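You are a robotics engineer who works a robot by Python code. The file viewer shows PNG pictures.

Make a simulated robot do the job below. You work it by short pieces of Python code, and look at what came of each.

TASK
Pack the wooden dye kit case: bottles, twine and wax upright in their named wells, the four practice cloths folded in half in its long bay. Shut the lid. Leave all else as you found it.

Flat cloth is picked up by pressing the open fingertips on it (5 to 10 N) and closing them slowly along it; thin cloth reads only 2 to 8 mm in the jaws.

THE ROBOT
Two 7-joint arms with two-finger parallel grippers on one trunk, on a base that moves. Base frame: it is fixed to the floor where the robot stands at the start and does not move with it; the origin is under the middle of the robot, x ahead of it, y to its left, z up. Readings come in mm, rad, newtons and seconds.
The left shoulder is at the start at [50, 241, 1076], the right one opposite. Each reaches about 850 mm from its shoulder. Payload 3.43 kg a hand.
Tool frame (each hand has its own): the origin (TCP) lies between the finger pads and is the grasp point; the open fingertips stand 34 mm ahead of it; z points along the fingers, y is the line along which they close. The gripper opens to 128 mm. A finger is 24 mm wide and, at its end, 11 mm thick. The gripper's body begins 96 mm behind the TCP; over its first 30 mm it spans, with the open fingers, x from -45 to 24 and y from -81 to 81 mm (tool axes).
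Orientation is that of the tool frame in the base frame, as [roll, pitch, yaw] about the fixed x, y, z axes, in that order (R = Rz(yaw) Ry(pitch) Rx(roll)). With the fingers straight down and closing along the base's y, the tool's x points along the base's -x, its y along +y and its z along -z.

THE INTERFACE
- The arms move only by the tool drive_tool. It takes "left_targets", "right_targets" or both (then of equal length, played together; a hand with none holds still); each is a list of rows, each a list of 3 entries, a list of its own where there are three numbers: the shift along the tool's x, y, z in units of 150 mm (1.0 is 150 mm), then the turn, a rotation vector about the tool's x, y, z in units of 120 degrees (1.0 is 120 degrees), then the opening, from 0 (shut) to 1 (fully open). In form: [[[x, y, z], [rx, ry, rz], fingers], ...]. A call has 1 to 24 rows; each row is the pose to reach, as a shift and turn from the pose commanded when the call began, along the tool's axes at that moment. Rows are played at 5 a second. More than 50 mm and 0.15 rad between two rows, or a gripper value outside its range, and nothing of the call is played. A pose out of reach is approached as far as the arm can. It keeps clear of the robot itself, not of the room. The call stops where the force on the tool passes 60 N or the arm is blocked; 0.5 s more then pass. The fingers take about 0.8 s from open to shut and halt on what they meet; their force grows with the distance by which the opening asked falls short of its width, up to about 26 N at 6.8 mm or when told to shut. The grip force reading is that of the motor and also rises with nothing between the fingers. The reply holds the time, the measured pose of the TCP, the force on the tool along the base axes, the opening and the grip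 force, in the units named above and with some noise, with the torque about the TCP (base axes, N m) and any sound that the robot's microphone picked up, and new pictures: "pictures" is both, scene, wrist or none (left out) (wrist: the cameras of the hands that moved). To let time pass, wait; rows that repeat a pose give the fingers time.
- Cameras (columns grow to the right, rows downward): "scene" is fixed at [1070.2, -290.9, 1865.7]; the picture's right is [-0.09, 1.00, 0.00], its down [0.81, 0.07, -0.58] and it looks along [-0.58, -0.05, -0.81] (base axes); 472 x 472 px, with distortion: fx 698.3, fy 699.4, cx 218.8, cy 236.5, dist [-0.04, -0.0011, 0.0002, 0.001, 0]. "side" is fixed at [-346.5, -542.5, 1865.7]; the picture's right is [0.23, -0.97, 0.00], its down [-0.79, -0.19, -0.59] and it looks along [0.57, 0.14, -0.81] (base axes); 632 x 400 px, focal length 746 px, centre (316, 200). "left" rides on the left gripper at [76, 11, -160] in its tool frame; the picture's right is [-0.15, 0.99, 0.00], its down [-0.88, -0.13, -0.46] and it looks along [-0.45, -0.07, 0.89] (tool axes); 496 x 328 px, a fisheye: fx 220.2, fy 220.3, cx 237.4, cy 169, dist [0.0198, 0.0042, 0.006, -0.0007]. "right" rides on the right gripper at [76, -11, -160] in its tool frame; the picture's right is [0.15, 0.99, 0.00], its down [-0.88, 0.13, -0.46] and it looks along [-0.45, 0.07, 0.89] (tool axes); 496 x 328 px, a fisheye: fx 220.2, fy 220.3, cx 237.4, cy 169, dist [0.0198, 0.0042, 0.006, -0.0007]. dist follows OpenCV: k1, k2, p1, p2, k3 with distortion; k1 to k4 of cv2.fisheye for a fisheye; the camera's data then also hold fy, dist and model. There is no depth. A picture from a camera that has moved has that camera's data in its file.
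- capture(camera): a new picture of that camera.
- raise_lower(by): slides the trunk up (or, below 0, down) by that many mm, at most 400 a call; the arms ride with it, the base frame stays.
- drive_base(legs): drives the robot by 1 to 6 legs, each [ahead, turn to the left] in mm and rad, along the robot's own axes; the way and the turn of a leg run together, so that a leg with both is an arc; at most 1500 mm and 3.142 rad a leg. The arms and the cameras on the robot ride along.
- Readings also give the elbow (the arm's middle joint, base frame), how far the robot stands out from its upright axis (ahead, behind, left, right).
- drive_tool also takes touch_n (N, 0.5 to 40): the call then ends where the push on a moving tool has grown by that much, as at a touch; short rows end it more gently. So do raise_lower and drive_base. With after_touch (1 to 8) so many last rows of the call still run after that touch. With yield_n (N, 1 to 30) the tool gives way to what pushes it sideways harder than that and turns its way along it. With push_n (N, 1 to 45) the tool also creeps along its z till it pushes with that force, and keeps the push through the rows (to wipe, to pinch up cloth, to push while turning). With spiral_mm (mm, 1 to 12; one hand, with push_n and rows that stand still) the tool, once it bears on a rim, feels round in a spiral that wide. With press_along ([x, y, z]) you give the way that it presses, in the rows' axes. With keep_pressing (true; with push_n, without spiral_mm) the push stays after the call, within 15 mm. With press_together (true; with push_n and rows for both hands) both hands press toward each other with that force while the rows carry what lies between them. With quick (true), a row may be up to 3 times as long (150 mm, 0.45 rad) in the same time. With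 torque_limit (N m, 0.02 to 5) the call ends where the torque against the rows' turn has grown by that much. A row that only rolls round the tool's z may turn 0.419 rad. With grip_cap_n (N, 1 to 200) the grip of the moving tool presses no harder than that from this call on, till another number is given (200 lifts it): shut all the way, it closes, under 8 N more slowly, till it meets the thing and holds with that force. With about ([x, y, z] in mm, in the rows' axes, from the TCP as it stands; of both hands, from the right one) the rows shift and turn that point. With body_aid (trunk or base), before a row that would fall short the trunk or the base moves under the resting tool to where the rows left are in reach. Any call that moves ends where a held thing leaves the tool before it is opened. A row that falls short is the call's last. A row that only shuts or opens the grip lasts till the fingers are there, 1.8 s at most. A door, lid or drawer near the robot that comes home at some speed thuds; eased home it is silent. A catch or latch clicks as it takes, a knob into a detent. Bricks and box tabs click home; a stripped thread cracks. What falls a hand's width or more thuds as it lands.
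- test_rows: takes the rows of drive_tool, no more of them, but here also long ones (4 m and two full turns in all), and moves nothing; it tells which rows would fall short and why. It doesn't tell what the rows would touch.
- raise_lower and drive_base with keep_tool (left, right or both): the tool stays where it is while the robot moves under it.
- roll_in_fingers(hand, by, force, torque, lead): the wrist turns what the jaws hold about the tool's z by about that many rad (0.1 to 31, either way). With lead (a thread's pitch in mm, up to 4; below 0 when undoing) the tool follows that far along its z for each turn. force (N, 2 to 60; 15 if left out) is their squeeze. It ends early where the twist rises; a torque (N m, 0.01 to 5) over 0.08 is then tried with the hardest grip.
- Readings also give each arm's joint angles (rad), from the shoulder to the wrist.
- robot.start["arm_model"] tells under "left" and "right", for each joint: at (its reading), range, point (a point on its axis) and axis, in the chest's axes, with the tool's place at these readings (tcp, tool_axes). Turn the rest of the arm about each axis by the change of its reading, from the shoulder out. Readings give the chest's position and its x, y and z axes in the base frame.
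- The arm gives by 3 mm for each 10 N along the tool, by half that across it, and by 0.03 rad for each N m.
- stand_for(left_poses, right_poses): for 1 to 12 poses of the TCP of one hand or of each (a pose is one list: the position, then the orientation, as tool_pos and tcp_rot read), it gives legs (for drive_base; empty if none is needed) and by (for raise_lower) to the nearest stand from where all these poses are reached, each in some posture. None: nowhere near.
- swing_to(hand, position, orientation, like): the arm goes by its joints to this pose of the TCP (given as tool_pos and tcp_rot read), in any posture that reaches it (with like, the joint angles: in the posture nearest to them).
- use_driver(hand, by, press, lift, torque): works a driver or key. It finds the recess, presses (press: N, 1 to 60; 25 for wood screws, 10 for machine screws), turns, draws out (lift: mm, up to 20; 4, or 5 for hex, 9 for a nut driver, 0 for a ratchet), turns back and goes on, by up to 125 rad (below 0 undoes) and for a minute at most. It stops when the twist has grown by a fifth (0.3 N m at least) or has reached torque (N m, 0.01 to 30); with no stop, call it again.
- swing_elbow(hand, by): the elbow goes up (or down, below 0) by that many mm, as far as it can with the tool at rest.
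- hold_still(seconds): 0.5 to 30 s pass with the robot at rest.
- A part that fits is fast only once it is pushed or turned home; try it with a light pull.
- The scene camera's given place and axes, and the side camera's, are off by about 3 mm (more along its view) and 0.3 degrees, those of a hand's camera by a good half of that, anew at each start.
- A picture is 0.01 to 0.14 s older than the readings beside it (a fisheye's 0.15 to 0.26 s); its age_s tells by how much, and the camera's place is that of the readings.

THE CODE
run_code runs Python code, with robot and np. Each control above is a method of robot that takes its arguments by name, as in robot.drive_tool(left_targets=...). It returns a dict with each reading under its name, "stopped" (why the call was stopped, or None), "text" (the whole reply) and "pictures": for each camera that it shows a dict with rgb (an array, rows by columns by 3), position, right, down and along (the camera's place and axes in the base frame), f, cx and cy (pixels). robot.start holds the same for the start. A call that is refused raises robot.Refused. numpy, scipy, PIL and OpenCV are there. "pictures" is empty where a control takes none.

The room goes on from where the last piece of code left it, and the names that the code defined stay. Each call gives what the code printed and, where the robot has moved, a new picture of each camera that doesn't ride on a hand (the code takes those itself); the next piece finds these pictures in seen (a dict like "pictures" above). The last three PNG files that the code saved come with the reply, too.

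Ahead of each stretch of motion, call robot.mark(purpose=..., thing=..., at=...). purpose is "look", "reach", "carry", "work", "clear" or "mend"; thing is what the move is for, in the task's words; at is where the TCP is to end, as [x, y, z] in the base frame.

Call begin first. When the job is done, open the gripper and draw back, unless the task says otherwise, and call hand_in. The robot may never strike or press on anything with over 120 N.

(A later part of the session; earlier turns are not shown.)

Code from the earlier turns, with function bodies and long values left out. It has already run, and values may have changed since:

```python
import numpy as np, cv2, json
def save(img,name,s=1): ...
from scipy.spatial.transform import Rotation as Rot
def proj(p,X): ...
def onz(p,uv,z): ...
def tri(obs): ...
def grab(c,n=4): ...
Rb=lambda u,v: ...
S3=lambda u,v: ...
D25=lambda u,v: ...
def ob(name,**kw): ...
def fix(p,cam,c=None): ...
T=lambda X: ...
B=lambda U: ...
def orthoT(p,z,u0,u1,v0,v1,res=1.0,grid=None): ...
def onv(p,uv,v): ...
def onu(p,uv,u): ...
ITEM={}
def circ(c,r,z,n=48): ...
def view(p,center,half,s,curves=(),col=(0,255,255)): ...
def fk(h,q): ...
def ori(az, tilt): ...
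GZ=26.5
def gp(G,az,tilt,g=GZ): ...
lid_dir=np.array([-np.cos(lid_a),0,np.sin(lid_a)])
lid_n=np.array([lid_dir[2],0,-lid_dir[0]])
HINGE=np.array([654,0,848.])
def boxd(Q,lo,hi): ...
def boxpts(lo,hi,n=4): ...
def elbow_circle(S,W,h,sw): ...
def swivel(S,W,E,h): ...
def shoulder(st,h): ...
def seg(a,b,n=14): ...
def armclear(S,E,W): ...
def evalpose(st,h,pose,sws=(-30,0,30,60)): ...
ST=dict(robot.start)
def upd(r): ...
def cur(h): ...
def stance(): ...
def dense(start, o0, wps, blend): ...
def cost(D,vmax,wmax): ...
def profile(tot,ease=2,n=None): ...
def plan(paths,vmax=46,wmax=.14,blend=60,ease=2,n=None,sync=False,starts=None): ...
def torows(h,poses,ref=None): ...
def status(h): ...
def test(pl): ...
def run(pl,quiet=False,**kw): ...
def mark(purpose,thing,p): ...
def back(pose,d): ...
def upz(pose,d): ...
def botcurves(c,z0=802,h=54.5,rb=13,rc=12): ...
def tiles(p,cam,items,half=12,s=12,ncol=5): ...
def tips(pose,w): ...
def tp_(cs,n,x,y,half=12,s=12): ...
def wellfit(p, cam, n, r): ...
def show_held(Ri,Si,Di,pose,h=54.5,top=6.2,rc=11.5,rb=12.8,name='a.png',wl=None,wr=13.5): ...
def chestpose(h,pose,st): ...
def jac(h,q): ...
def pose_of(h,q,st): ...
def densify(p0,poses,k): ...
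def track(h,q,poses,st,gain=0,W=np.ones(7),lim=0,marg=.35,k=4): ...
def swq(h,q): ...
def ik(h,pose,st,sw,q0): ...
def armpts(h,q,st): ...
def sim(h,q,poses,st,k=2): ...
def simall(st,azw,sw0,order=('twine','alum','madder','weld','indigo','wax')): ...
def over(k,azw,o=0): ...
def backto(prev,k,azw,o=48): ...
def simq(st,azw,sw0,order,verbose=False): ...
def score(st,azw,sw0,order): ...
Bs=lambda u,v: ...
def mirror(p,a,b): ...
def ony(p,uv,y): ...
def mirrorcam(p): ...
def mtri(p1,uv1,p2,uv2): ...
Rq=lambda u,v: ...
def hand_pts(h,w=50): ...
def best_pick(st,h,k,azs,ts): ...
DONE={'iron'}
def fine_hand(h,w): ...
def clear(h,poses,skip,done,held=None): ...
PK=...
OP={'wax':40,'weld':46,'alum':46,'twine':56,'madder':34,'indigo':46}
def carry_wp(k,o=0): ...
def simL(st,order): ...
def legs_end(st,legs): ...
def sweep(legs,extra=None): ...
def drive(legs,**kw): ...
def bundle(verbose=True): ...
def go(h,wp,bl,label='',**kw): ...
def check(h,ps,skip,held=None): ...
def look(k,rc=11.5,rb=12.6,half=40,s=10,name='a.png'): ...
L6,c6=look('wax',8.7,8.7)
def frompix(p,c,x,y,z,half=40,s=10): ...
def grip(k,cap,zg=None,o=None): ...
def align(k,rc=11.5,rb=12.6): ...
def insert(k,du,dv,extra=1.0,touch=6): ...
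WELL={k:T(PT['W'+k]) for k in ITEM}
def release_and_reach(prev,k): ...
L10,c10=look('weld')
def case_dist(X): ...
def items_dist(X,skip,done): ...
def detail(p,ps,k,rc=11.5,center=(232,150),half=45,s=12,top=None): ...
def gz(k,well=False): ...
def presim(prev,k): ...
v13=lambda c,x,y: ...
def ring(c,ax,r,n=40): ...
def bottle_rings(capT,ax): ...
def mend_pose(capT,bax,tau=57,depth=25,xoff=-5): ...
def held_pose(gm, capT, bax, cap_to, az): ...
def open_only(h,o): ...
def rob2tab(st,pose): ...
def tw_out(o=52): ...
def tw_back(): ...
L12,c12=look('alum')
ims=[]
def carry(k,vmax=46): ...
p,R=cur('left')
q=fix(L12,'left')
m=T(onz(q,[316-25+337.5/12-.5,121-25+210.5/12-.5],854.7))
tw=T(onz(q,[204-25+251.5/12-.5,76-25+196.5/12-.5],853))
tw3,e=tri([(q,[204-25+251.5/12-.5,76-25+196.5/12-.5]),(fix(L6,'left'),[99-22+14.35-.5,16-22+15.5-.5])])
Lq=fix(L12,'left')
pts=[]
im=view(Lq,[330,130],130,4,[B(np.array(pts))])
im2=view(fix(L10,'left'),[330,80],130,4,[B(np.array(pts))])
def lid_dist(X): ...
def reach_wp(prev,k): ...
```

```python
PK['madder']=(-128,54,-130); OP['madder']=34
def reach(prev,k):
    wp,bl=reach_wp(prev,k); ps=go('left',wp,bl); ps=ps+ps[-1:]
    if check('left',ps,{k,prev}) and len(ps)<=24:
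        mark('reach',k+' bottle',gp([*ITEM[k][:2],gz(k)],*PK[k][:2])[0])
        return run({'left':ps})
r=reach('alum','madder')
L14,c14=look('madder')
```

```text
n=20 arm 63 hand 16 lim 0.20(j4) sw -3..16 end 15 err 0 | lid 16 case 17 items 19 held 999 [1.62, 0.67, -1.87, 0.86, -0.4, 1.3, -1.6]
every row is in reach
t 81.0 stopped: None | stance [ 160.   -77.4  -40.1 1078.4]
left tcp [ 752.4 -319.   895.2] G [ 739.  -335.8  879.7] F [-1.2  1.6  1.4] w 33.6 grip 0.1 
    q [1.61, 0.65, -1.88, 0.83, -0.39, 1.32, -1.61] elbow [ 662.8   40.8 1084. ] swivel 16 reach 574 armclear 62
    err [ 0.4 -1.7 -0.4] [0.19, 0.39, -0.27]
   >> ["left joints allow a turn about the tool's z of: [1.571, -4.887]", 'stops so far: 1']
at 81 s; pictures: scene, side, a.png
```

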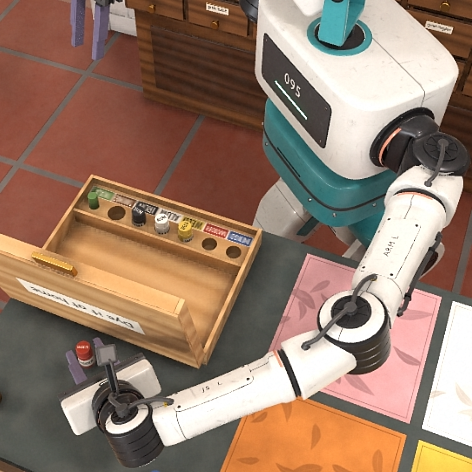

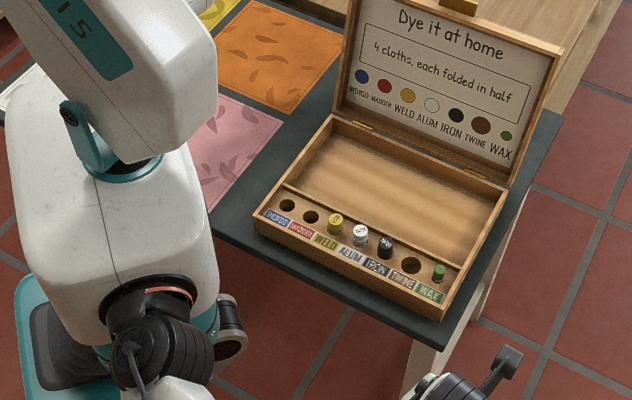

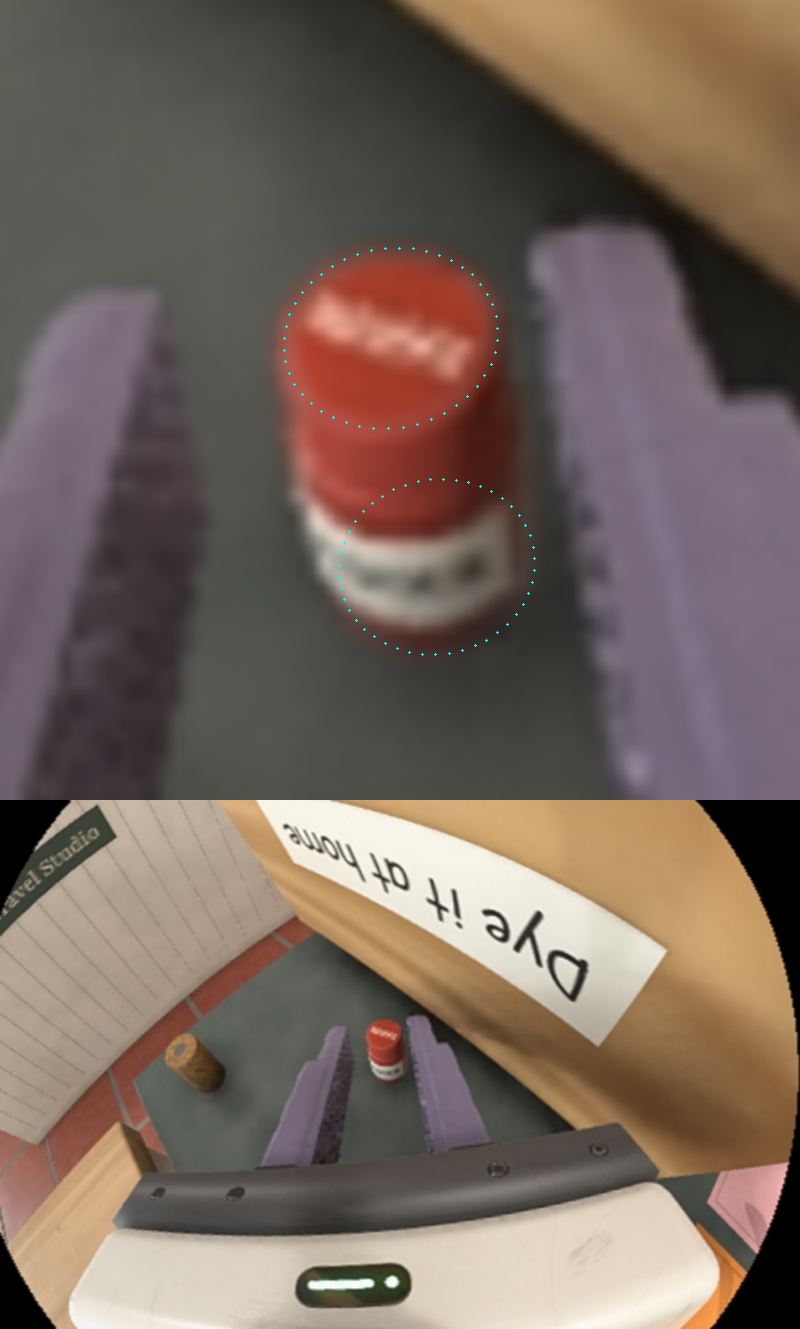

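```python
ITEM['madder']=frompix(L14,c14,389.5,338,854.7); print(ITEM['madder'])
_gz=gz
def gz(k,well=False): return _gz(k,well)+(2 if k=='madder' else 0)
r=grip('madder',14,o=33); p,R=cur('left'); GZ_AT=(p+GZ*R[:,2])[2]
if 21<ST['left_gripper_width']<26:
    r=carry('madder'); L15,pose15=align('madder'); f=detail(L15,pose15,'madder')
```

```text
[ 723.  -354.   854.7]
lid 6 case 40 items 91 held 999
t 83.1 stopped: None | stance [ 160.   -77.5  -40.1 1078.4]
left tcp [ 736.1 -336.6  869.6] G [ 723.1 -353.6  854. ] F [-0.7 -0.2  1.2] w 22.7 grip 12.4 
    q [1.57, 0.64, -1.87, 0.9, -0.4, 1.21, -1.61] elbow [ 662.5   38.6 1074. ] swivel 16 reach 567 armclear 48
    err [-0.1  0.5 -0.3] [-0.11, -0.28, 0.26]
   >> ["left joints allow a turn about the tool's z of: [1.571, -4.887]", 'stops so far: 1']
n=19 arm 49 hand 10 lim 0.19(j4) sw -1..15 end 9 err 0 | lid 11 case 40 items 32 held 22 [1.84, 1.18, -1.98, 2.32, -0.95, 0.59, -0.84]
every row is in reach
t 87.1 stopped: None | stance [ 160.   -77.5  -40.1 1076.2]
left tcp [ 456.6 -233.1  911.1] G [ 442.7 -249.5  895.6] F [-0.3  1.1  2.6] w 22.7 grip 11.6 
    q [1.82, 1.18, -1.95, 2.32, -0.95, 0.61, -0.84] elbow [ 635.1  203.9 1102. ] swivel 9 reach 280 armclear 84
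    err [-0.2  1.3  0.2] [0.01, 0.15, -0.14]
   >> ["left joints allow a turn about the tool's z of: [2.269, -4.363]", 'stops so far: 1']
G [ 442.7 -249.5  895.6] well [ 443.  -250.8  830.2]
at 87 s; pictures: scene, side, h.png, a.png
```

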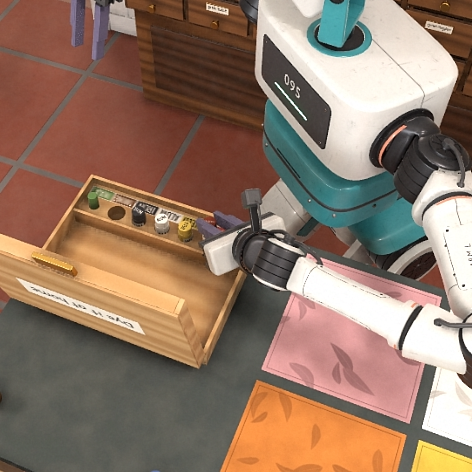

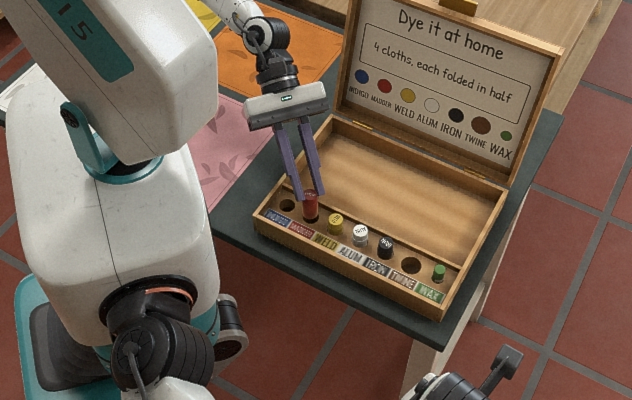

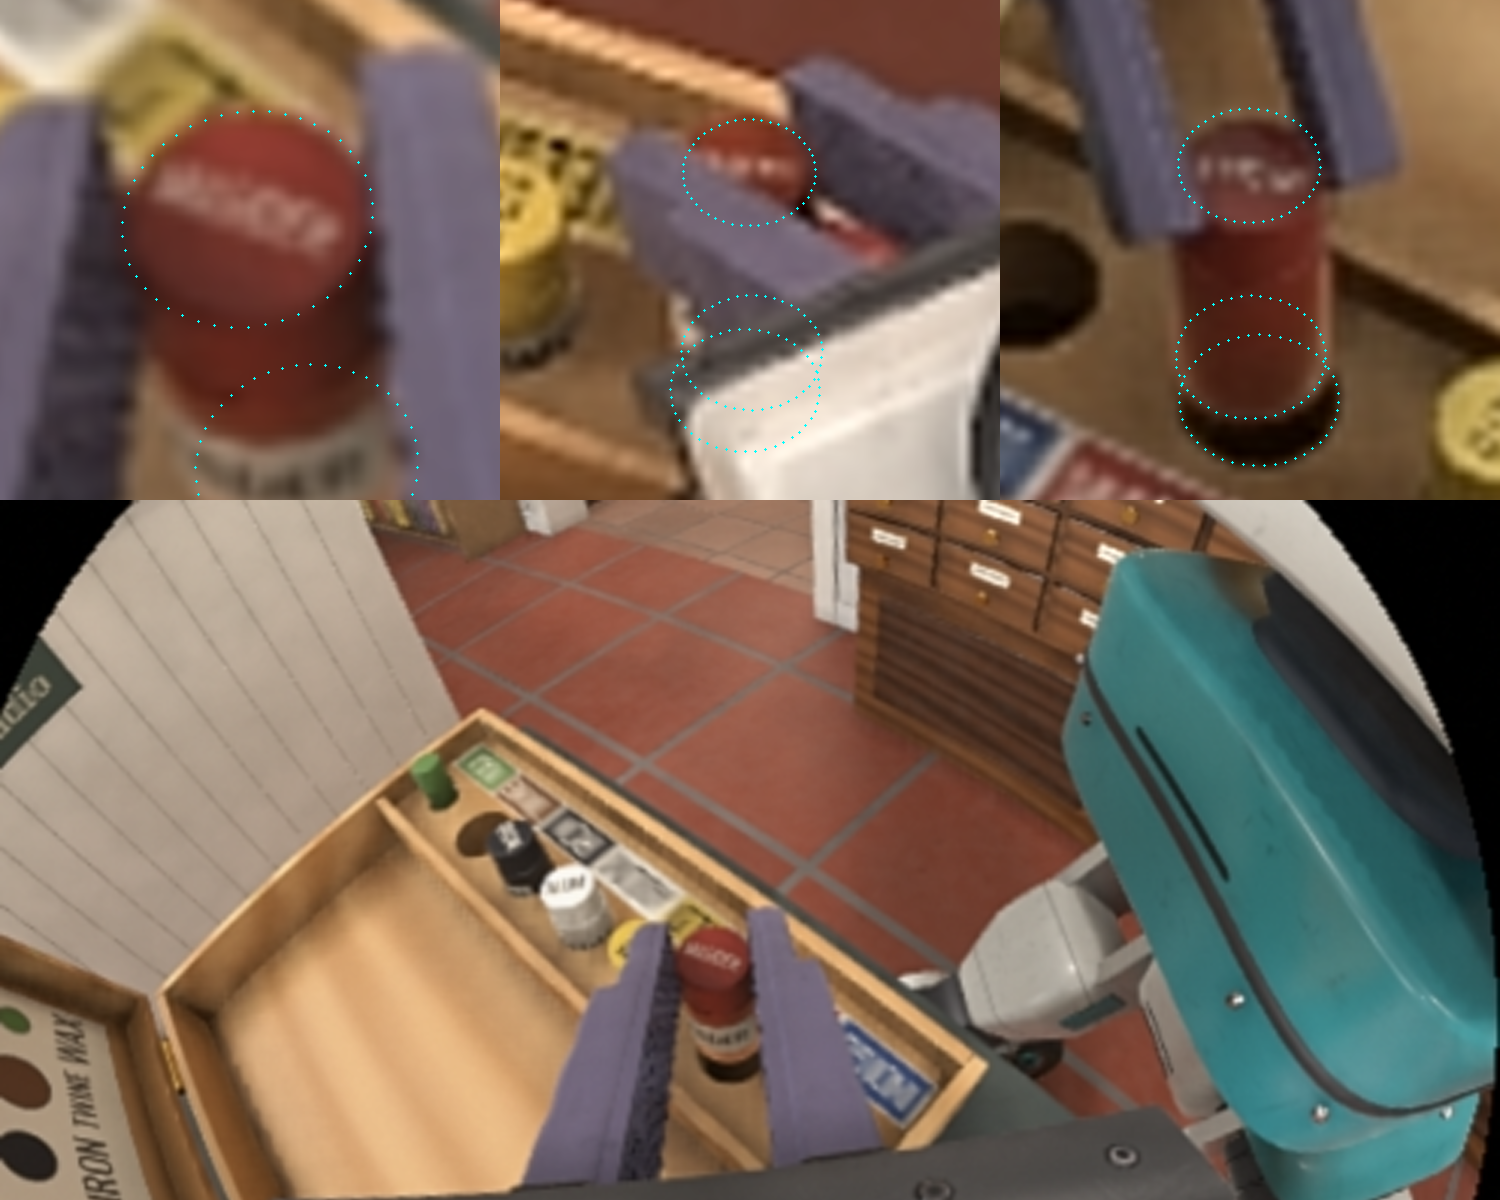

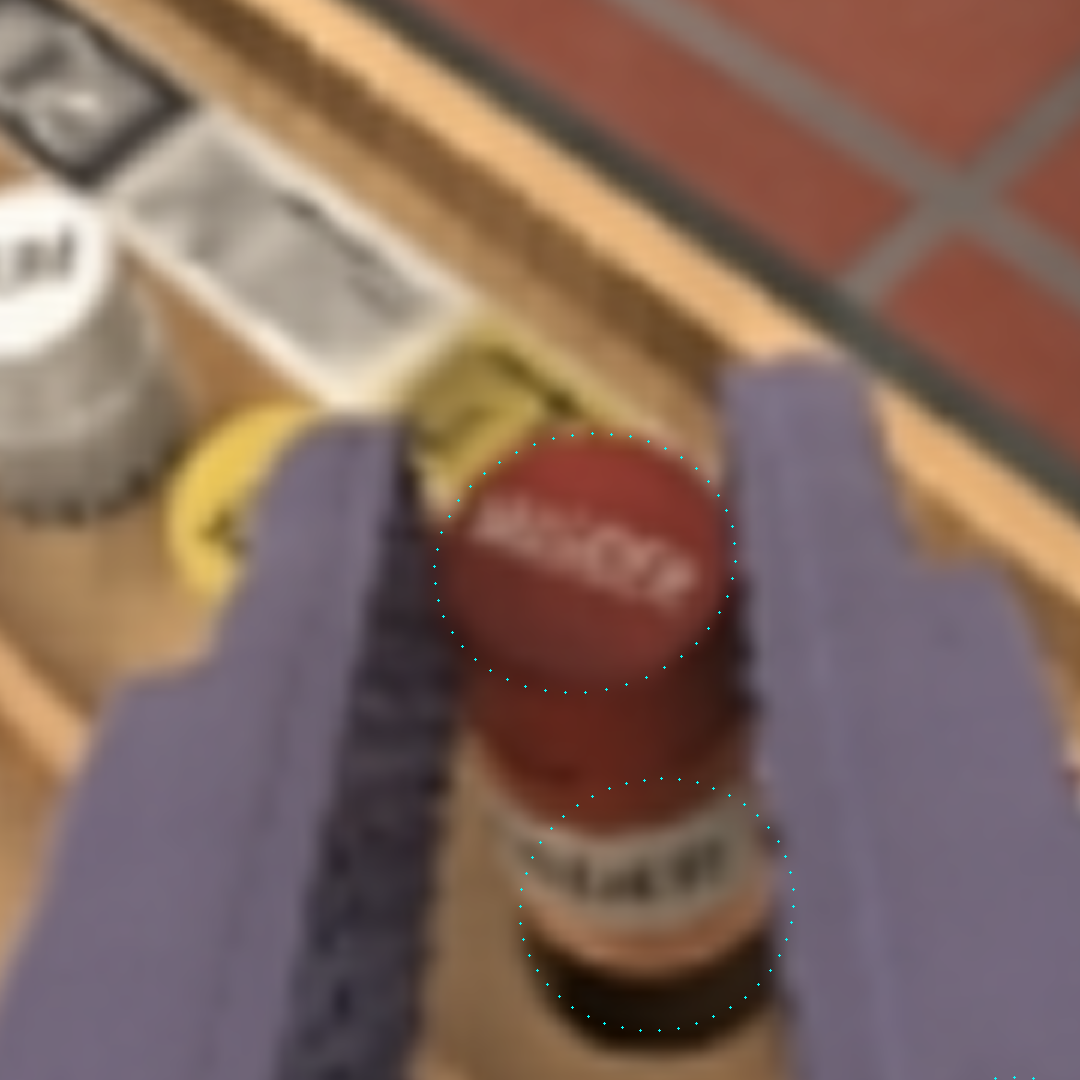

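```python
r=insert('madder',1.2,0)
p,R=cur('left')
if (p+GZ*R[:,2])[2]-GZ_AT<7.5:
    mark('clear','madder bottle',p+[0,0,45]); open_only('left',34); DONE.add('madder')
    PK['indigo']=(-90,28,-140); presim('madder','indigo')
    r=reach('madder','indigo'); L16,c16=look('indigo')
```

```text
t 89.1 stopped: None | stance [ 159.8  -77.3  -40.2 1075.5]
left tcp [ 458.8 -234.1  875.8] G [ 445.  -250.5  860.3] F [-0.6 -0.1  4. ] w 22.7 grip 11.4 
    q [1.76, 1.16, -2.03, 2.3, -0.96, 0.53, -0.93] elbow [ 638.5  196.5 1093. ] swivel 11 reach 287 armclear 77
    err [ 1.1 -1.   1.2] [-0.06, 0.07, -0.11]
   >> ["left joints allow a turn about the tool's z of: [2.269, -4.363]", 'stops so far: 1']
depth below table pick: 6.3 (seated = +6)
t 89.9 opened to 33.6 grip 0.1 None
 to   indigo 14 n=19 arm 80 hand 48 lim 0.18(j4) sw -8..11 end 11 err 0 | lid 48 case 19 items 20 held 999 [1.8, 1.1, -1.9, 1.2, -1.0, 1.1, -0.8]
 from indigo 14 n=19 arm 108 hand 54 lim 0.16(j4) sw -7..12 end 12 err 0 | lid 55 case -1 items 5 held 22 [2.0, 1.0, -1.9, 2.4, -1.2, 1.0, -0.5]
n=15 arm 80 hand 48 lim 0.18(j4) sw -8..10 end 8 err 0 | lid 48 case 19 items 20 held 999 [1.88, 1.06, -1.91, 1.2, -1.05, 1.21, -0.82]
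every row is in reach
t 93.3 stopped: None | stance [ 159.9  -77.5  -40.2 1077.4]
left tcp [ 865.2 -147.1  915.9] G [ 865.3 -159.5  892.5] F [-0.8  0.7 -1.7] w 45.6 grip 0.0 
    q [1.85, 1.07, -1.86, 1.21, -1.09, 1.23, -0.8] elbow [ 646.3  170.6 1118. ] swivel 6 reach 524 armclear 131
    err [-0.6  0.5  2.5] [0.1, -0.28, 0.28]
   >> ["left joints allow a turn about the tool's z of: [2.269, -4.014]", 'stops so far: 1']
at 93 s; pictures: scene, side, a.png
```

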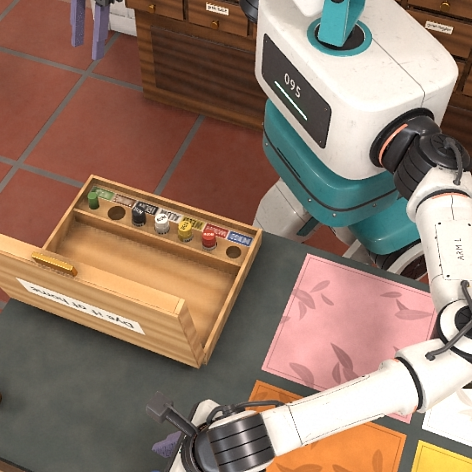

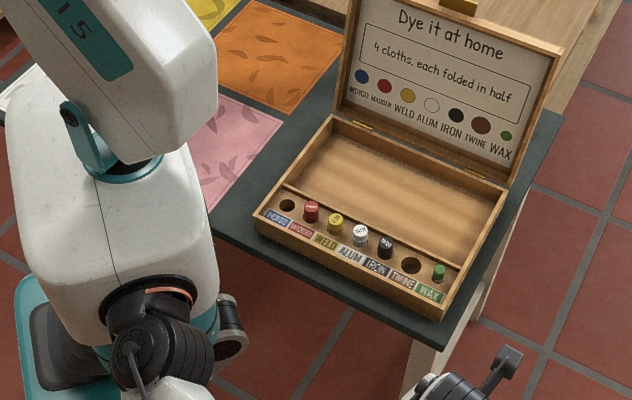

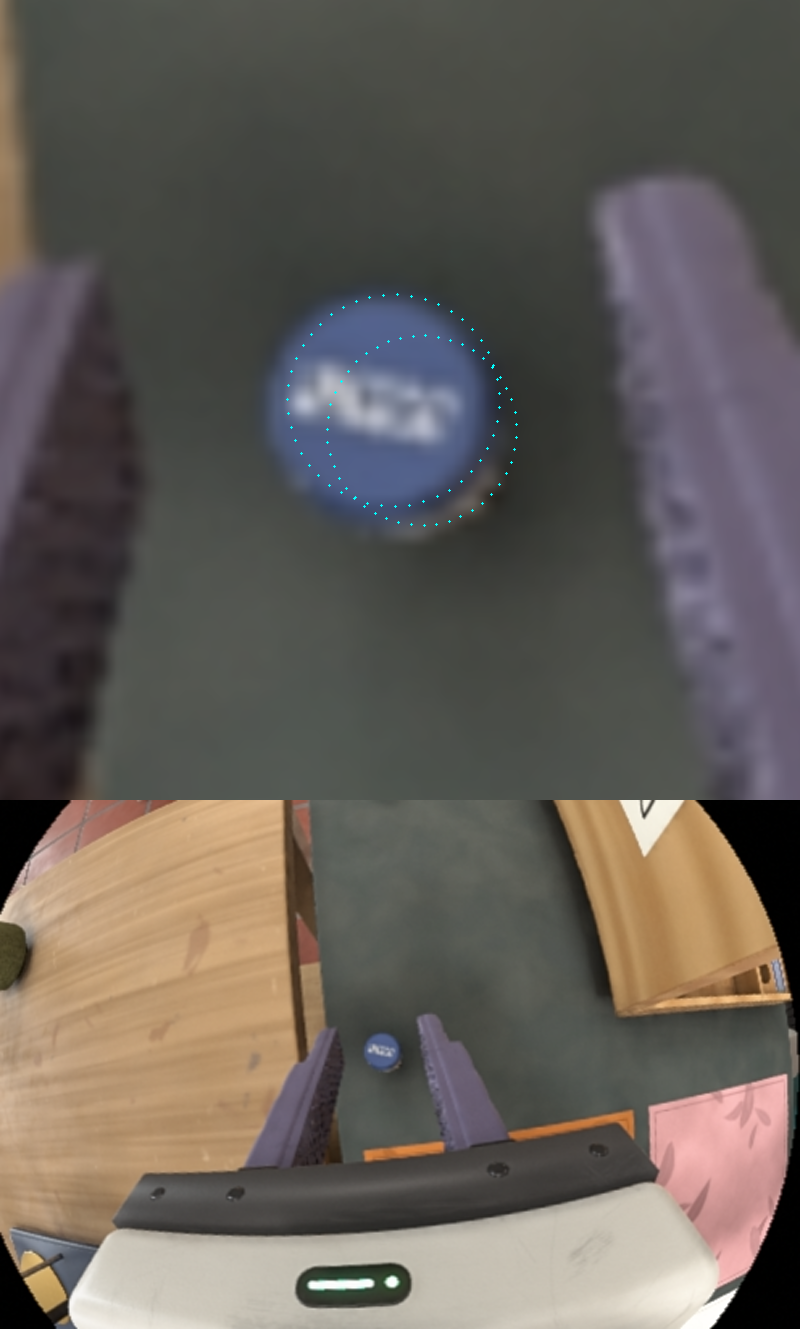

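```python
ITEM['indigo']=frompix(L16,c16,378,400,854.7); print(ITEM['indigo'])
def gz(k,well=False): return _gz(k,well)+{'madder':2,'indigo':2.5}.get(k,0)
PK['indigo']=(-90,28,-138)
print(clear('left',[(*gp([*WELL['indigo'][:2],gz('indigo',True)],-138,28),31)],{'indigo'},DONE))
r=grip('indigo',14); p,R=cur('left'); GZ_AT=(p+GZ*R[:,2])[2]
if 21<ST['left_gripper_width']<26:
    r=carry('indigo'); L17,pose17=align('indigo'); f=detail(L17,pose17,'indigo')
```

```text
[ 867.4 -160.2  854.7]
lid 116 case 1 items 7 held 999
lid 94 case 41 items 276 held 999
t 95.4 stopped: None | stance [ 160.   -77.5  -40.2 1076.3]
left tcp [ 867.7 -148.   876.9] G [ 867.8 -160.4  853.5] F [-1.5 -0.6 -1.6] w 22.5 grip 12.6 
    q [1.8, 1.06, -1.91, 1.2, -1.06, 1.14, -0.85] elbow [ 648.4  167.1 1108. ] swivel 10 reach 526 armclear 132
    err [ 0.3 -0.2  0.2] [0.1, -0.18, -0.06]
   >> ["left joints allow a turn about the tool's z of: [2.094, -4.014]", 'stops so far: 1']
n=15 arm 113 hand 54 lim 0.16(j4) sw -7..10 end 10 err 0 | lid 55 case 36 items 32 held 22 [2.02, 1.0, -1.86, 2.35, -1.12, 1.03, -0.47]
every row is in reach
t 98.6 stopped: None | stance [ 160.   -77.6  -40.1 1077.5]
left tcp [ 452.3 -194.7  918.4] G [ 443.  -203.1  895. ] F [-0.4  1.2  1.9] w 22.5 grip 12.0 
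    q [2.01, 1.01, -1.85, 2.36, -1.12, 1.03, -0.47] elbow [ 643.5  159.3 1149. ] swivel 10 reach 270 armclear 123
    err [-0.1  0.7  0.7] [-0.19, 0.09, -0.01]
   >> ["left joints allow a turn about the tool's z of: [2.618, -3.84]", 'stops so far: 1']
G [ 443.  -203.1  895. ] well [ 443.2 -203.7  830.2]
at 99 s; pictures: scene, side, h.png, a.png
```

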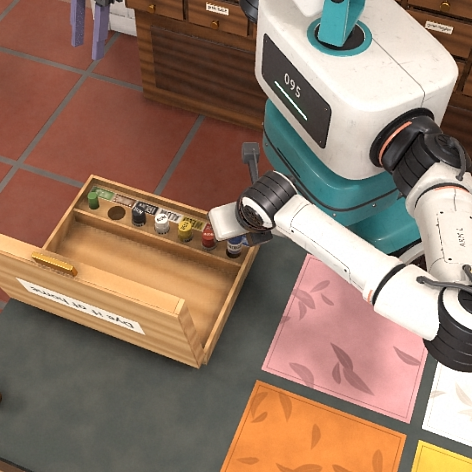

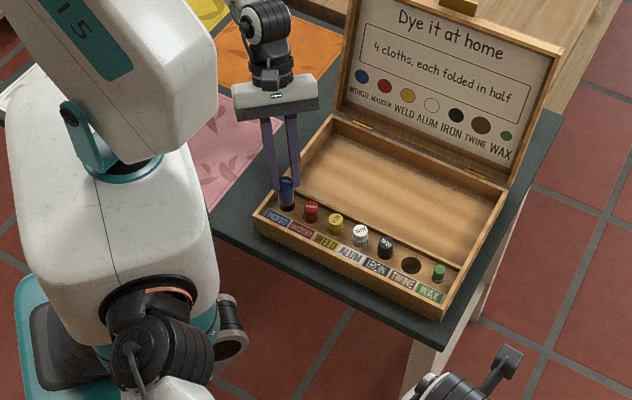

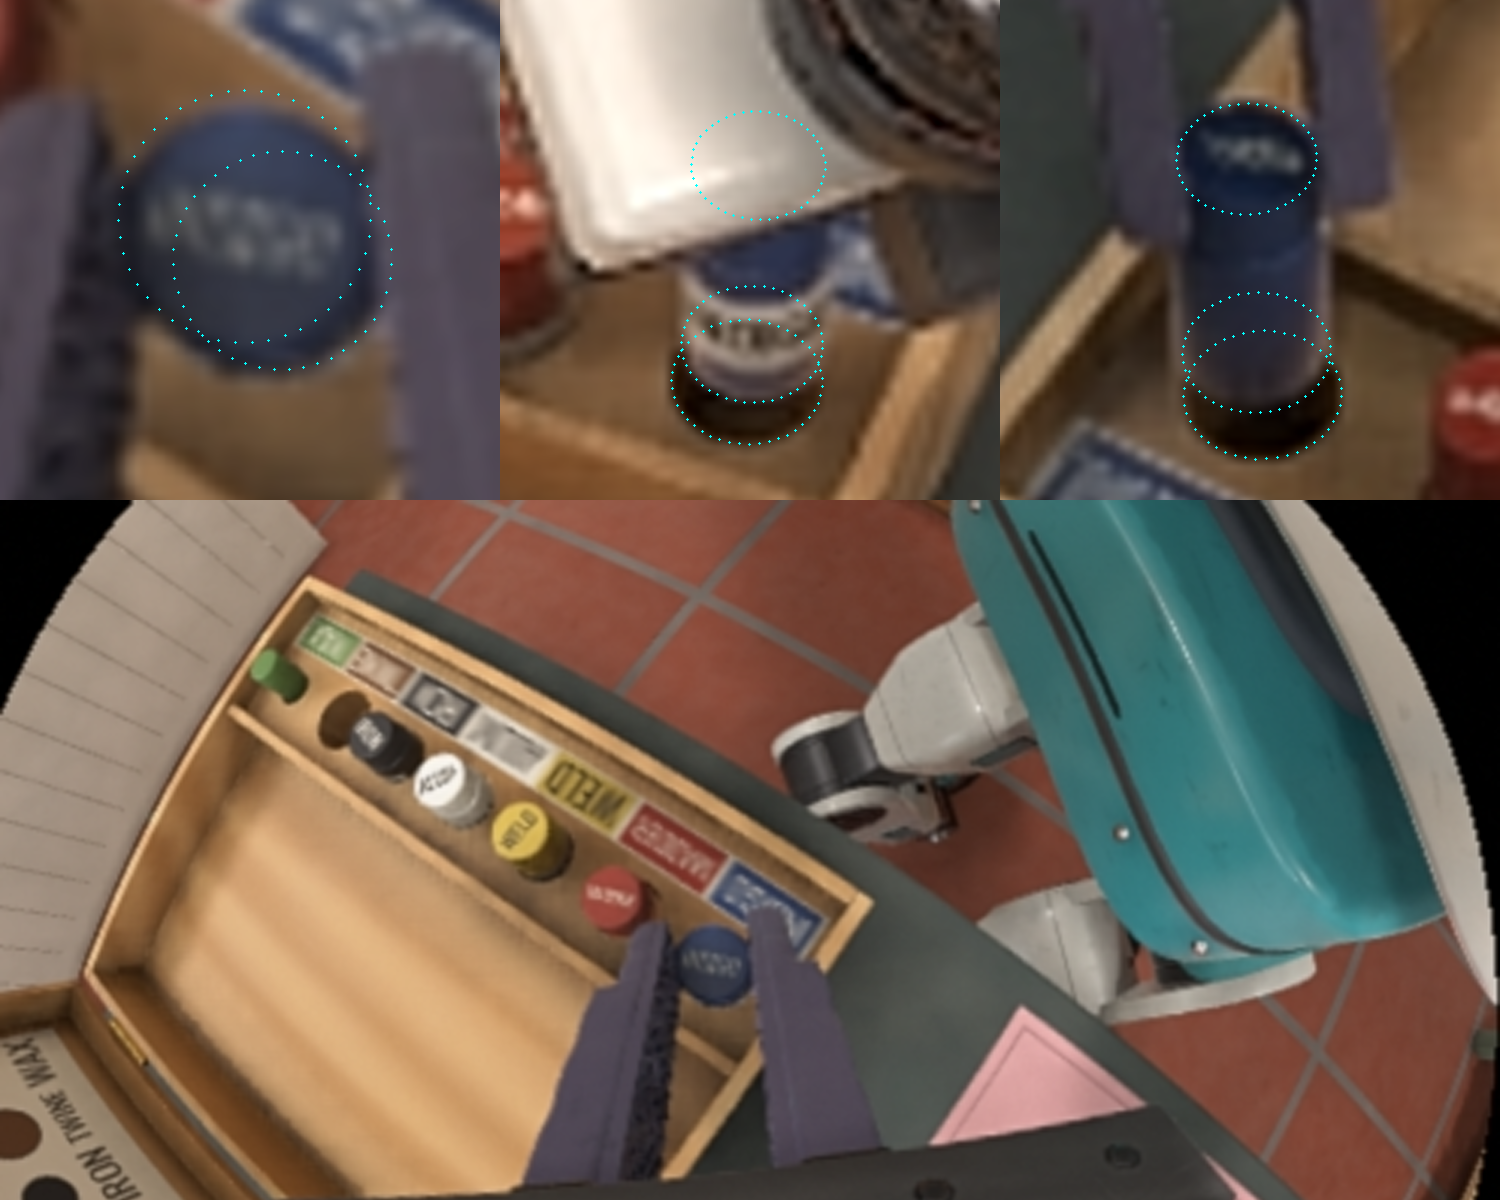

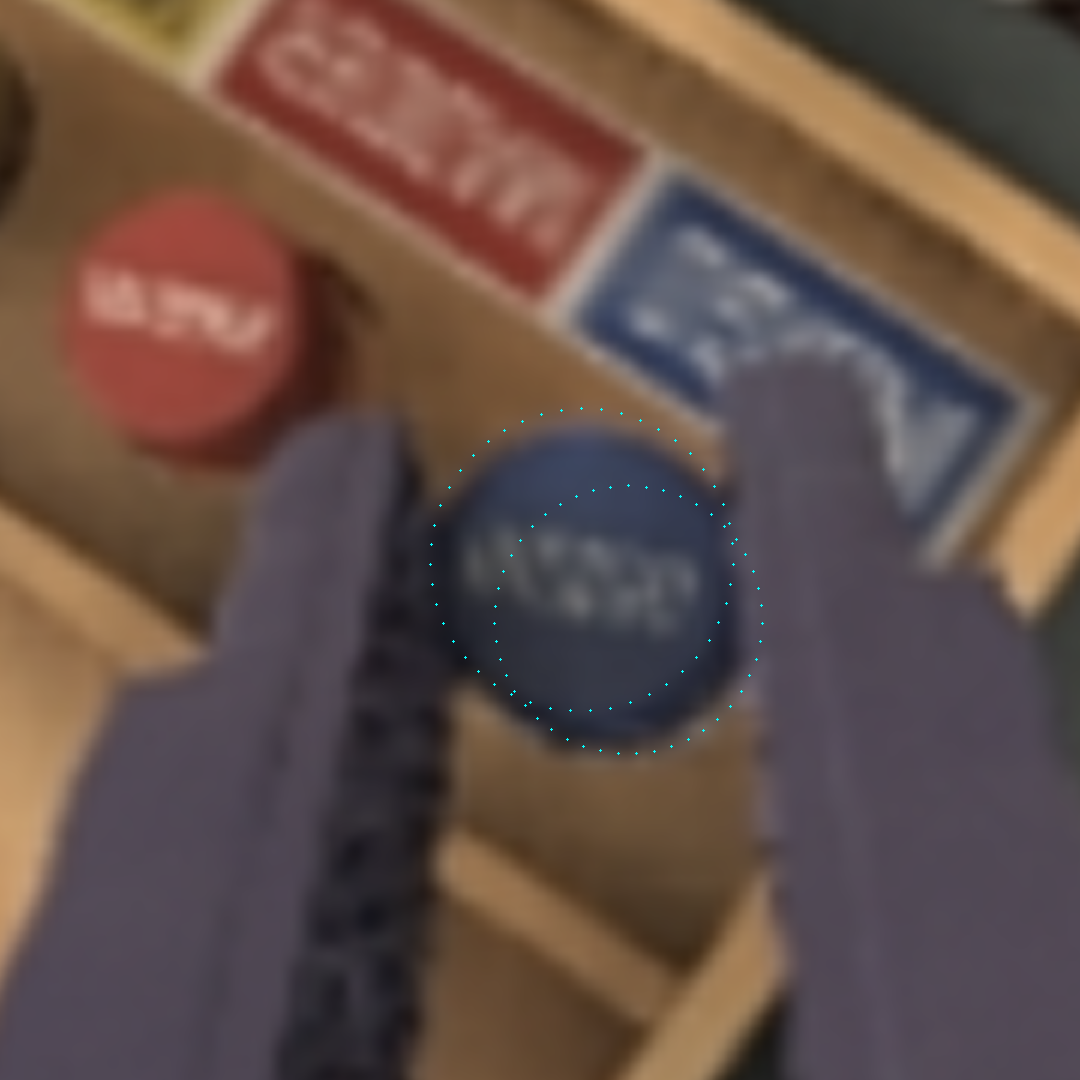

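```python
r=insert('indigo',-.3,-.3,extra=.5)
p,R=cur('left')
if (p+GZ*R[:,2])[2]-GZ_AT<7.5:
    mark('clear','indigo bottle',p+[0,0,60]); open_only('left',31); DONE.add('indigo')
```

```text
t 100.6 stopped: None | stance [ 160.   -77.7  -40.2 1077.5]
left tcp [ 451.7 -195.1  883.1] G [ 442.3 -203.5  859.8] F [-1.  -1.7  1.3] w 22.5 grip 12.4 
    q [1.92, 1.0, -1.9, 2.37, -1.24, 0.96, -0.46] elbow [ 648.1  154.5 1135. ] swivel 11 reach 267 armclear 116
    err [-0.3 -0.   0.7] [-0.14, 0.28, -0.04]
   >> ["left joints allow a turn about the tool's z of: [2.618, -3.84]", 'stops so far: 1']
depth below table pick: 6.3 (seated = +6)
t 101.2 opened to 30.4 grip 0.0 None
at 101 s; pictures: scene, side
```

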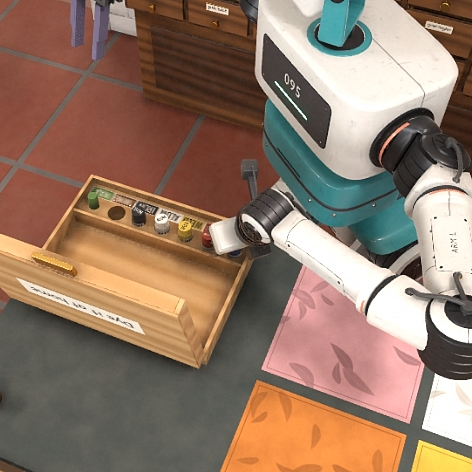

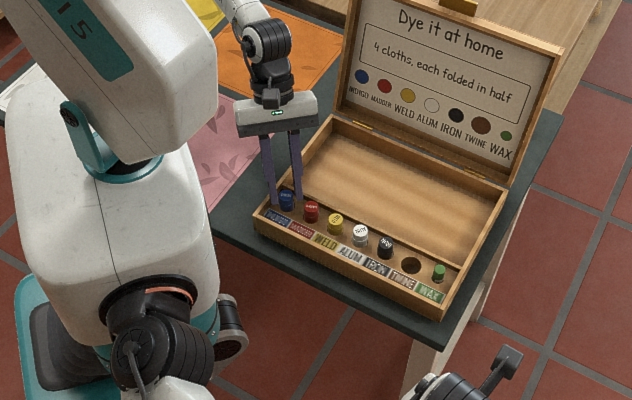

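```python
def tipp(Tp,h,tau=9,phi=0,yaw=0):
    # fingertip centre Tp; fingers close along u, lean inward by tau and forward by phi
    R=Rot.from_euler('z',yaw,degrees=True).as_matrix()@Rot.from_euler('y',-phi,degrees=True).as_matrix()@ori(-90 if h=='left' else 90,tau)
    return (np.asarray(Tp,float)-34*R[:,2],R)
def tab2rob(st,pose):
    Rc=Rot.from_euler('z',st[2],degrees=True).as_matrix(); return (Rc.T@(pose[0]-[st[0],st[1],0]),Rc.T@pose[1])
stC=(160,-77.5,4,1077)
wait=rob2tab(stance(),tab2rob(stC,tipp([500.3,136.5,905],'left'))); p,R=cur('left')
ps=plan({'left':[(p+[0,0,42],R,31),(*wait,54)]},blend=22,vmax=34)['left']
print(wait[0],tipp([500,0,900],'left',0,20)[1][:,2])
if check('left',ps,{'indigo'}):
    r=run({'left':ps})
    legs=[[0,float(np.radians(17-stance()[2]))]]; o=sweep(legs)
```

```text
[ 556.9 -157.1  938.6] [ 0.3  0.  -0.9]
n=7 arm 88 hand 57 lim 0.14(j4) sw 9..10 end 10 err 0 | lid 57 case 10 items 10 held 999 [2.13, 1.0, -1.88, 2.16, -1.15, 1.42, -0.54]
every row is in reach
t 103.3 stopped: None | stance [ 160.   -77.5  -40.2 1077.8]
left tcp [ 557.2 -157.4  939.6] G [ 554.4 -160.4  913.4] F [ 0.2 -0.4 -0.5] w 54.6 grip 0.0 
    q [2.15, 1.0, -1.89, 2.16, -1.14, 1.42, -0.55] elbow [ 635.7  164.3 1173. ] swivel 10 reach 322 armclear 89
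    err [ 0.3 -0.3  1. ] [0.07, -0.1, -0.35]
   >> ["left joints allow a turn about the tool's z of: [2.443, -3.665]", 'stops so far: 1']
sweep (hand-lid, hand-other, arm-lid) {'left': array([57., 58., 89.]), 'right': array([ 11.,  75., 104.])} body reaches u=335 end [160.  -77.5  17. ]
at 103 s; pictures: scene, side
```

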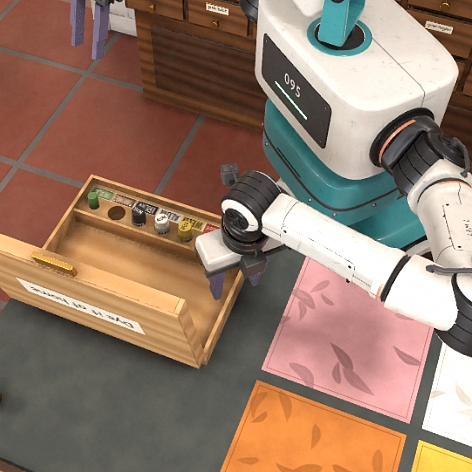

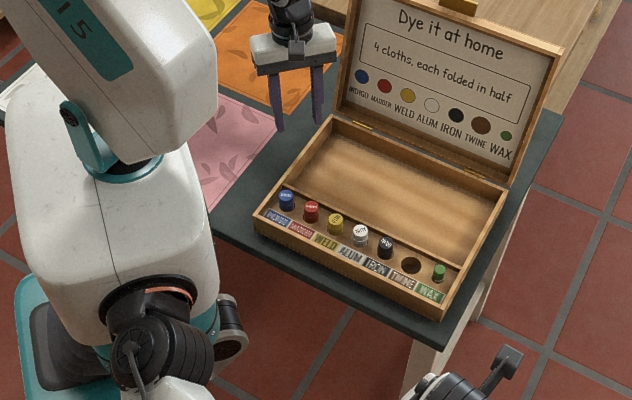

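```python
ITEM['twine']=np.array([839.3,-466.5,853.5])
legs=[[0,float(np.radians(3-stance()[2]))]]; o=sweep(legs)
mark('reach','twine',gp([839.3,-466.5,851],60,52)[0])
r=drive(legs); status('right')
if not r['stopped']:
    r=drive([[0,float(np.radians(18-stance()[2]))]],keep_tool='right'); status('right'); status('left')
```

```text
sweep (hand-lid, hand-other, arm-lid) {'left': array([57., 58., 89.]), 'right': array([101.,  74., 187.])} body reaches u=335 end [160.  -77.5   3. ]
t 105.7 stopped: None | stance [ 160.   -77.7    2.6 1077.7] stands out [420.0, 280.0, 560.0, 610.0]
   >> ['stops so far: 1']
right tcp [ 533.2 -484.1  969.7] G [ 539.4 -481.4  944.1] F [1.5 1.6 0.1] w 50.8 grip 0.0 
    q [2.09, 1.65, -1.63, 2.08, -1.4, 1.73, 0.12] elbow [ 230.6 -627.  1074. ] swivel -16 reach 343 armclear 190
t 109.1 stopped: None | stance [ 160.   -77.5   18.4 1076.1] stands out [420.0, 280.0, 560.0, 580.0]
   >> ['stops so far: 1']
right tcp [ 536.  -481.3  970.1] G [ 542.1 -478.6  944.5] F [-0.   1.9  1.2] w 50.8 grip 0.0 
    q [2.13, 2.07, -1.43, 2.18, -1.42, 1.99, 0.06] elbow [ 265.4 -593.4 1009. ] swivel -33 reach 317 armclear 186
left tcp [435.9 219.1 939.6] G [436.9 215.1 913.4] F [-1.   0.9  0.6] w 54.6 grip 0.1 
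    q [2.14, 1.0, -1.88, 2.16, -1.14, 1.42, -0.53] elbow [ 202.4  454.6 1170. ] swivel 10 reach 323 armclear 457
at 109 s; pictures: scene, side
```

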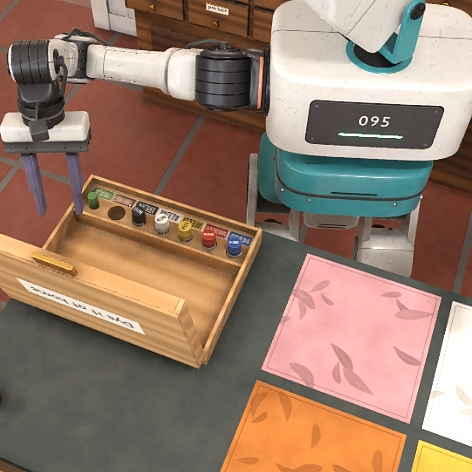

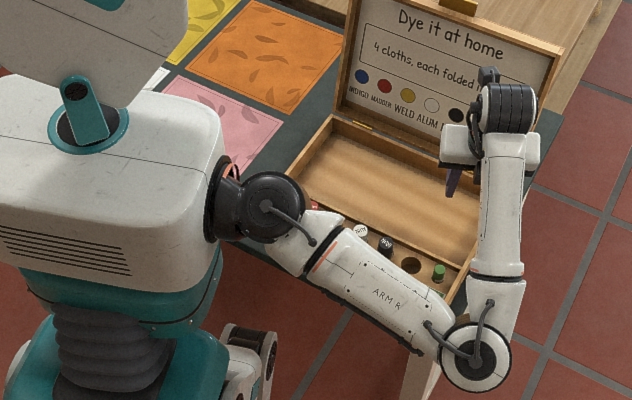

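```python
st=stance(); S=shoulder(st,'right'); c=ITEM['twine']; HPr=hand_pts('right',48)
for az in(54,57,60):
    for t in(46,52,58):
        g=gp([c[0],c[1],851.5],az,t); print(az,t,int(np.linalg.norm(g[0]-236*g[1][:,2]-S)),int(lid_dist(g[0]+HPr@g[1].T).min()),end=' | ')
print()
TW=(58,54,88)
def tw_out(x,o=48): return [(*gp([x[0],x[1],925],x[2],45),o),(*gp([x[3],x[4],905],x[5],52),o),(*gp([c[0]-13,c[1]-21,879],TW[0],TW[1]),o)]
def ev(x):
    ps=plan({'right':tw_out(x)},blend=70,vmax=25)['right']
    return min(min(lid_dist(p+HPr@R.T).min() for p,R,o in ps[:-3]),min(595-np.linalg.norm(p-236*R[:,2]-S) for p,R,o in ps)*2)-.3*len(ps)
best=np.array([630,-575,35,775,-575,42.]); bs=ev(best); rng=np.random.default_rng(0)
for i in range(150):
    x=best+rng.normal(size=6)*[12,8,4,8,6,3]; s=ev(x)
    if s>bs: best,bs=x,s
print(best,bs)
ps=plan({'right':tw_out(best)},blend=70,vmax=40)['right']; ps+=ps[-1:]; ok=check('right',ps,{'twine'}); print([int(lid_dist(p+HPr@R.T).min()) for p,R,o in ps])
Q,s=sim('right',np.array(ST['right_joint angles']),ps,st)
p2=plan({'right':[(*gp([c[0],c[1],851.5],*TW[:2]),46)]},vmax=16,starts={'right':ps[-1][:2]})['right']; Q,s=sim('right',Q[-1],p2,st); print(s,np.round(Q[-1],2).tolist())
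def tw_back(azw): return [(*gp([c[0]-8,c[1]-18,892],TW[0],TW[1]),0),(*gp([best[3],best[4],912],best[5],TW[1]),0),(*gp([best[0],best[1],925],55,TW[1]),0),(*gp([447,-445,927],azw,TW[1]),0),(*gp([*WELL['twine'][:2],892.5],azw,TW[1]),0)]
for azw in(80,90,100,110):
    p3=plan({'right':tw_back(azw)},blend=[25,60,70,28],starts={'right':p2[-1][:2]})['right']; p3+=plan({'right':[(*gp([*WELL['twine'][:2],857.5],azw,TW[1]),0)]},vmax=16,starts={'right':p3[-1][:2]})['right']; p3[-1]=(*p3[-1][:2],41)
    Q2,s=sim('right',Q[-1],p3,st); print(azw,s,clear('right',p3,{'twine'},DONE,'twine'),np.round(Q2[-1],2).tolist())
```

```text
54 46 554 6 | 54 52 557 7 | 54 58 561 10 | 57 46 564 11 | 57 52 567 14 | 57 58 572 17 | 60 46 574 16 | 60 52 578 19 | 60 58 583 23 | 
[ 558.8 -570.1   43.   758.1 -612.2   48.2] 33.7909285282265
n=15 arm 86 hand 16 lim 0.00(j3) sw -42..24 end 23 err 9 | lid 16 case 64 items 97 held 999 [2.1, 1.39, -2.49, 0.84, -0.25, 1.24, -1.62]
every row is in reach
[99, 94, 90, 86, 82, 68, 48, 42, 46, 54, 46, 32, 16, 15, 15]
n=5 arm 64 hand 16 lim 0.10(j3) sw 23..27 end 27 err 0 [1.9, 1.35, -2.38, 0.84, -0.17, 1.17, -1.67]
80 n=20 arm 70 hand 16 lim 0.00(j2) sw -34..24 end -23 err 2 lid 16 case 2 items 10 held 18 [2.08, 2.57, -1.76, 1.92, -0.97, 1.84, -1.48]
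90 n=20 arm 71 hand 16 lim 0.00(j6) sw -34..24 end -19 err 0 lid 16 case 2 items 15 held 18 [2.05, 2.45, -1.81, 1.85, -0.94, 1.89, -1.59]
100 n=21 arm 71 hand 16 lim 0.00(j6) sw -34..24 end -12 err 8 lid 16 case 2 items 10 held 18 [1.96, 2.32, -1.85, 1.79, -0.9, 1.9, -1.73]
110 n=22 arm 71 hand 16 lim 0.00(j6) sw -34..24 end -4 err 12 lid 16 case 2 items 7 held 18 [1.84, 2.19, -1.86, 1.74, -0.85, 1.9, -1.88]
at 109 s; pictures: scene, side
```

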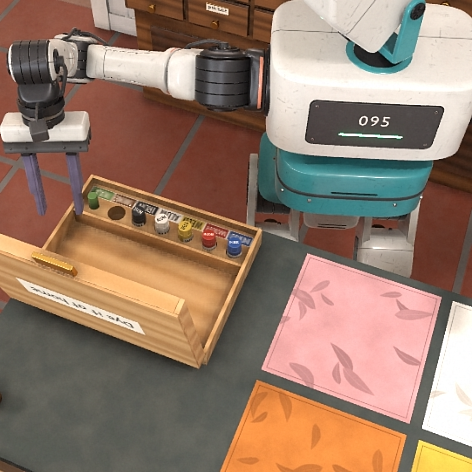

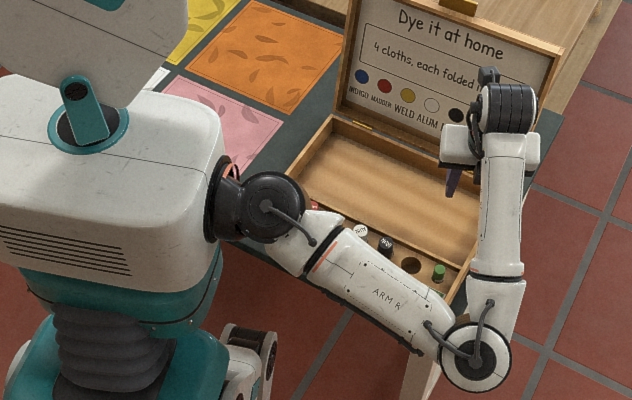

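```python
TW=(60,57,86); best=np.array([575,-570,42,762,-608,49.])
def tw_out(x,o=48): return [(*gp([x[0],x[1],925],x[2],45),o),(*gp([x[3],x[4],902],x[5],55),o),(*gp([c[0]-10,c[1]-18,880],TW[0],TW[1]),o)]
ps=plan({'right':tw_out(best)},blend=70,vmax=34,wmax=.11)['right']; ps+=ps[-1:]; ok=check('right',ps,{'twine'}); print([int(lid_dist(p+HPr@R.T).min()) for p,R,o in ps],[int(np.linalg.norm(p-236*R[:,2]-S)) for p,R,o in ps])
if ok:
    r=run({'right':ps})
    R20=grab('right',6); q=fix(R20,'right'); c20=np.round(proj(q,B([c[0],c[1],835]))[0]).astype(int)
    im=view(q,c20,40,10,[circ(c,15.7,853.5),circ(c,15.7,800.5)]); save(np.vstack([im,cv2.resize(R20['rgb'],None,fx=800/496,fy=800/496,interpolation=cv2.INTER_CUBIC)]),'a.png')
```

```text
n=18 arm 85 hand 21 lim 0.00(j3) sw -40..30 end 29 err 28 | lid 21 case 65 items 101 held 999 [1.96, 1.34, -2.46, 0.73, -0.09, 1.32, -1.72]
every row is in reach
[99, 94, 87, 82, 77, 74, 66, 52, 37, 39, 44, 54, 49, 46, 30, 20, 21, 21] [320, 329, 344, 362, 385, 413, 447, 477, 503, 529, 553, 571, 580, 581, 581, 582, 583, 583]
t 112.9 stopped: None | stance [ 160.   -77.5   18.4 1076. ]
right tcp [ 818.3 -503.7  894.3] G [ 829.5 -484.6  879.8] F [1.4 3.  0.2] w 47.9 grip 0.0 
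    q [1.78, 1.39, -2.13, 0.75, -0.26, 1.31, -1.66] elbow [ 448.6 -553.3 1081. ] swivel 20 reach 582 armclear 87
    err [ 0.1  0.  -0.1] [-0.29, -0.07, -0.3]
   >> ["right joints allow a turn about the tool's z of: [4.712, -1.396]", 'stops so far: 1']
at 113 s; pictures: scene, side, a.png
```

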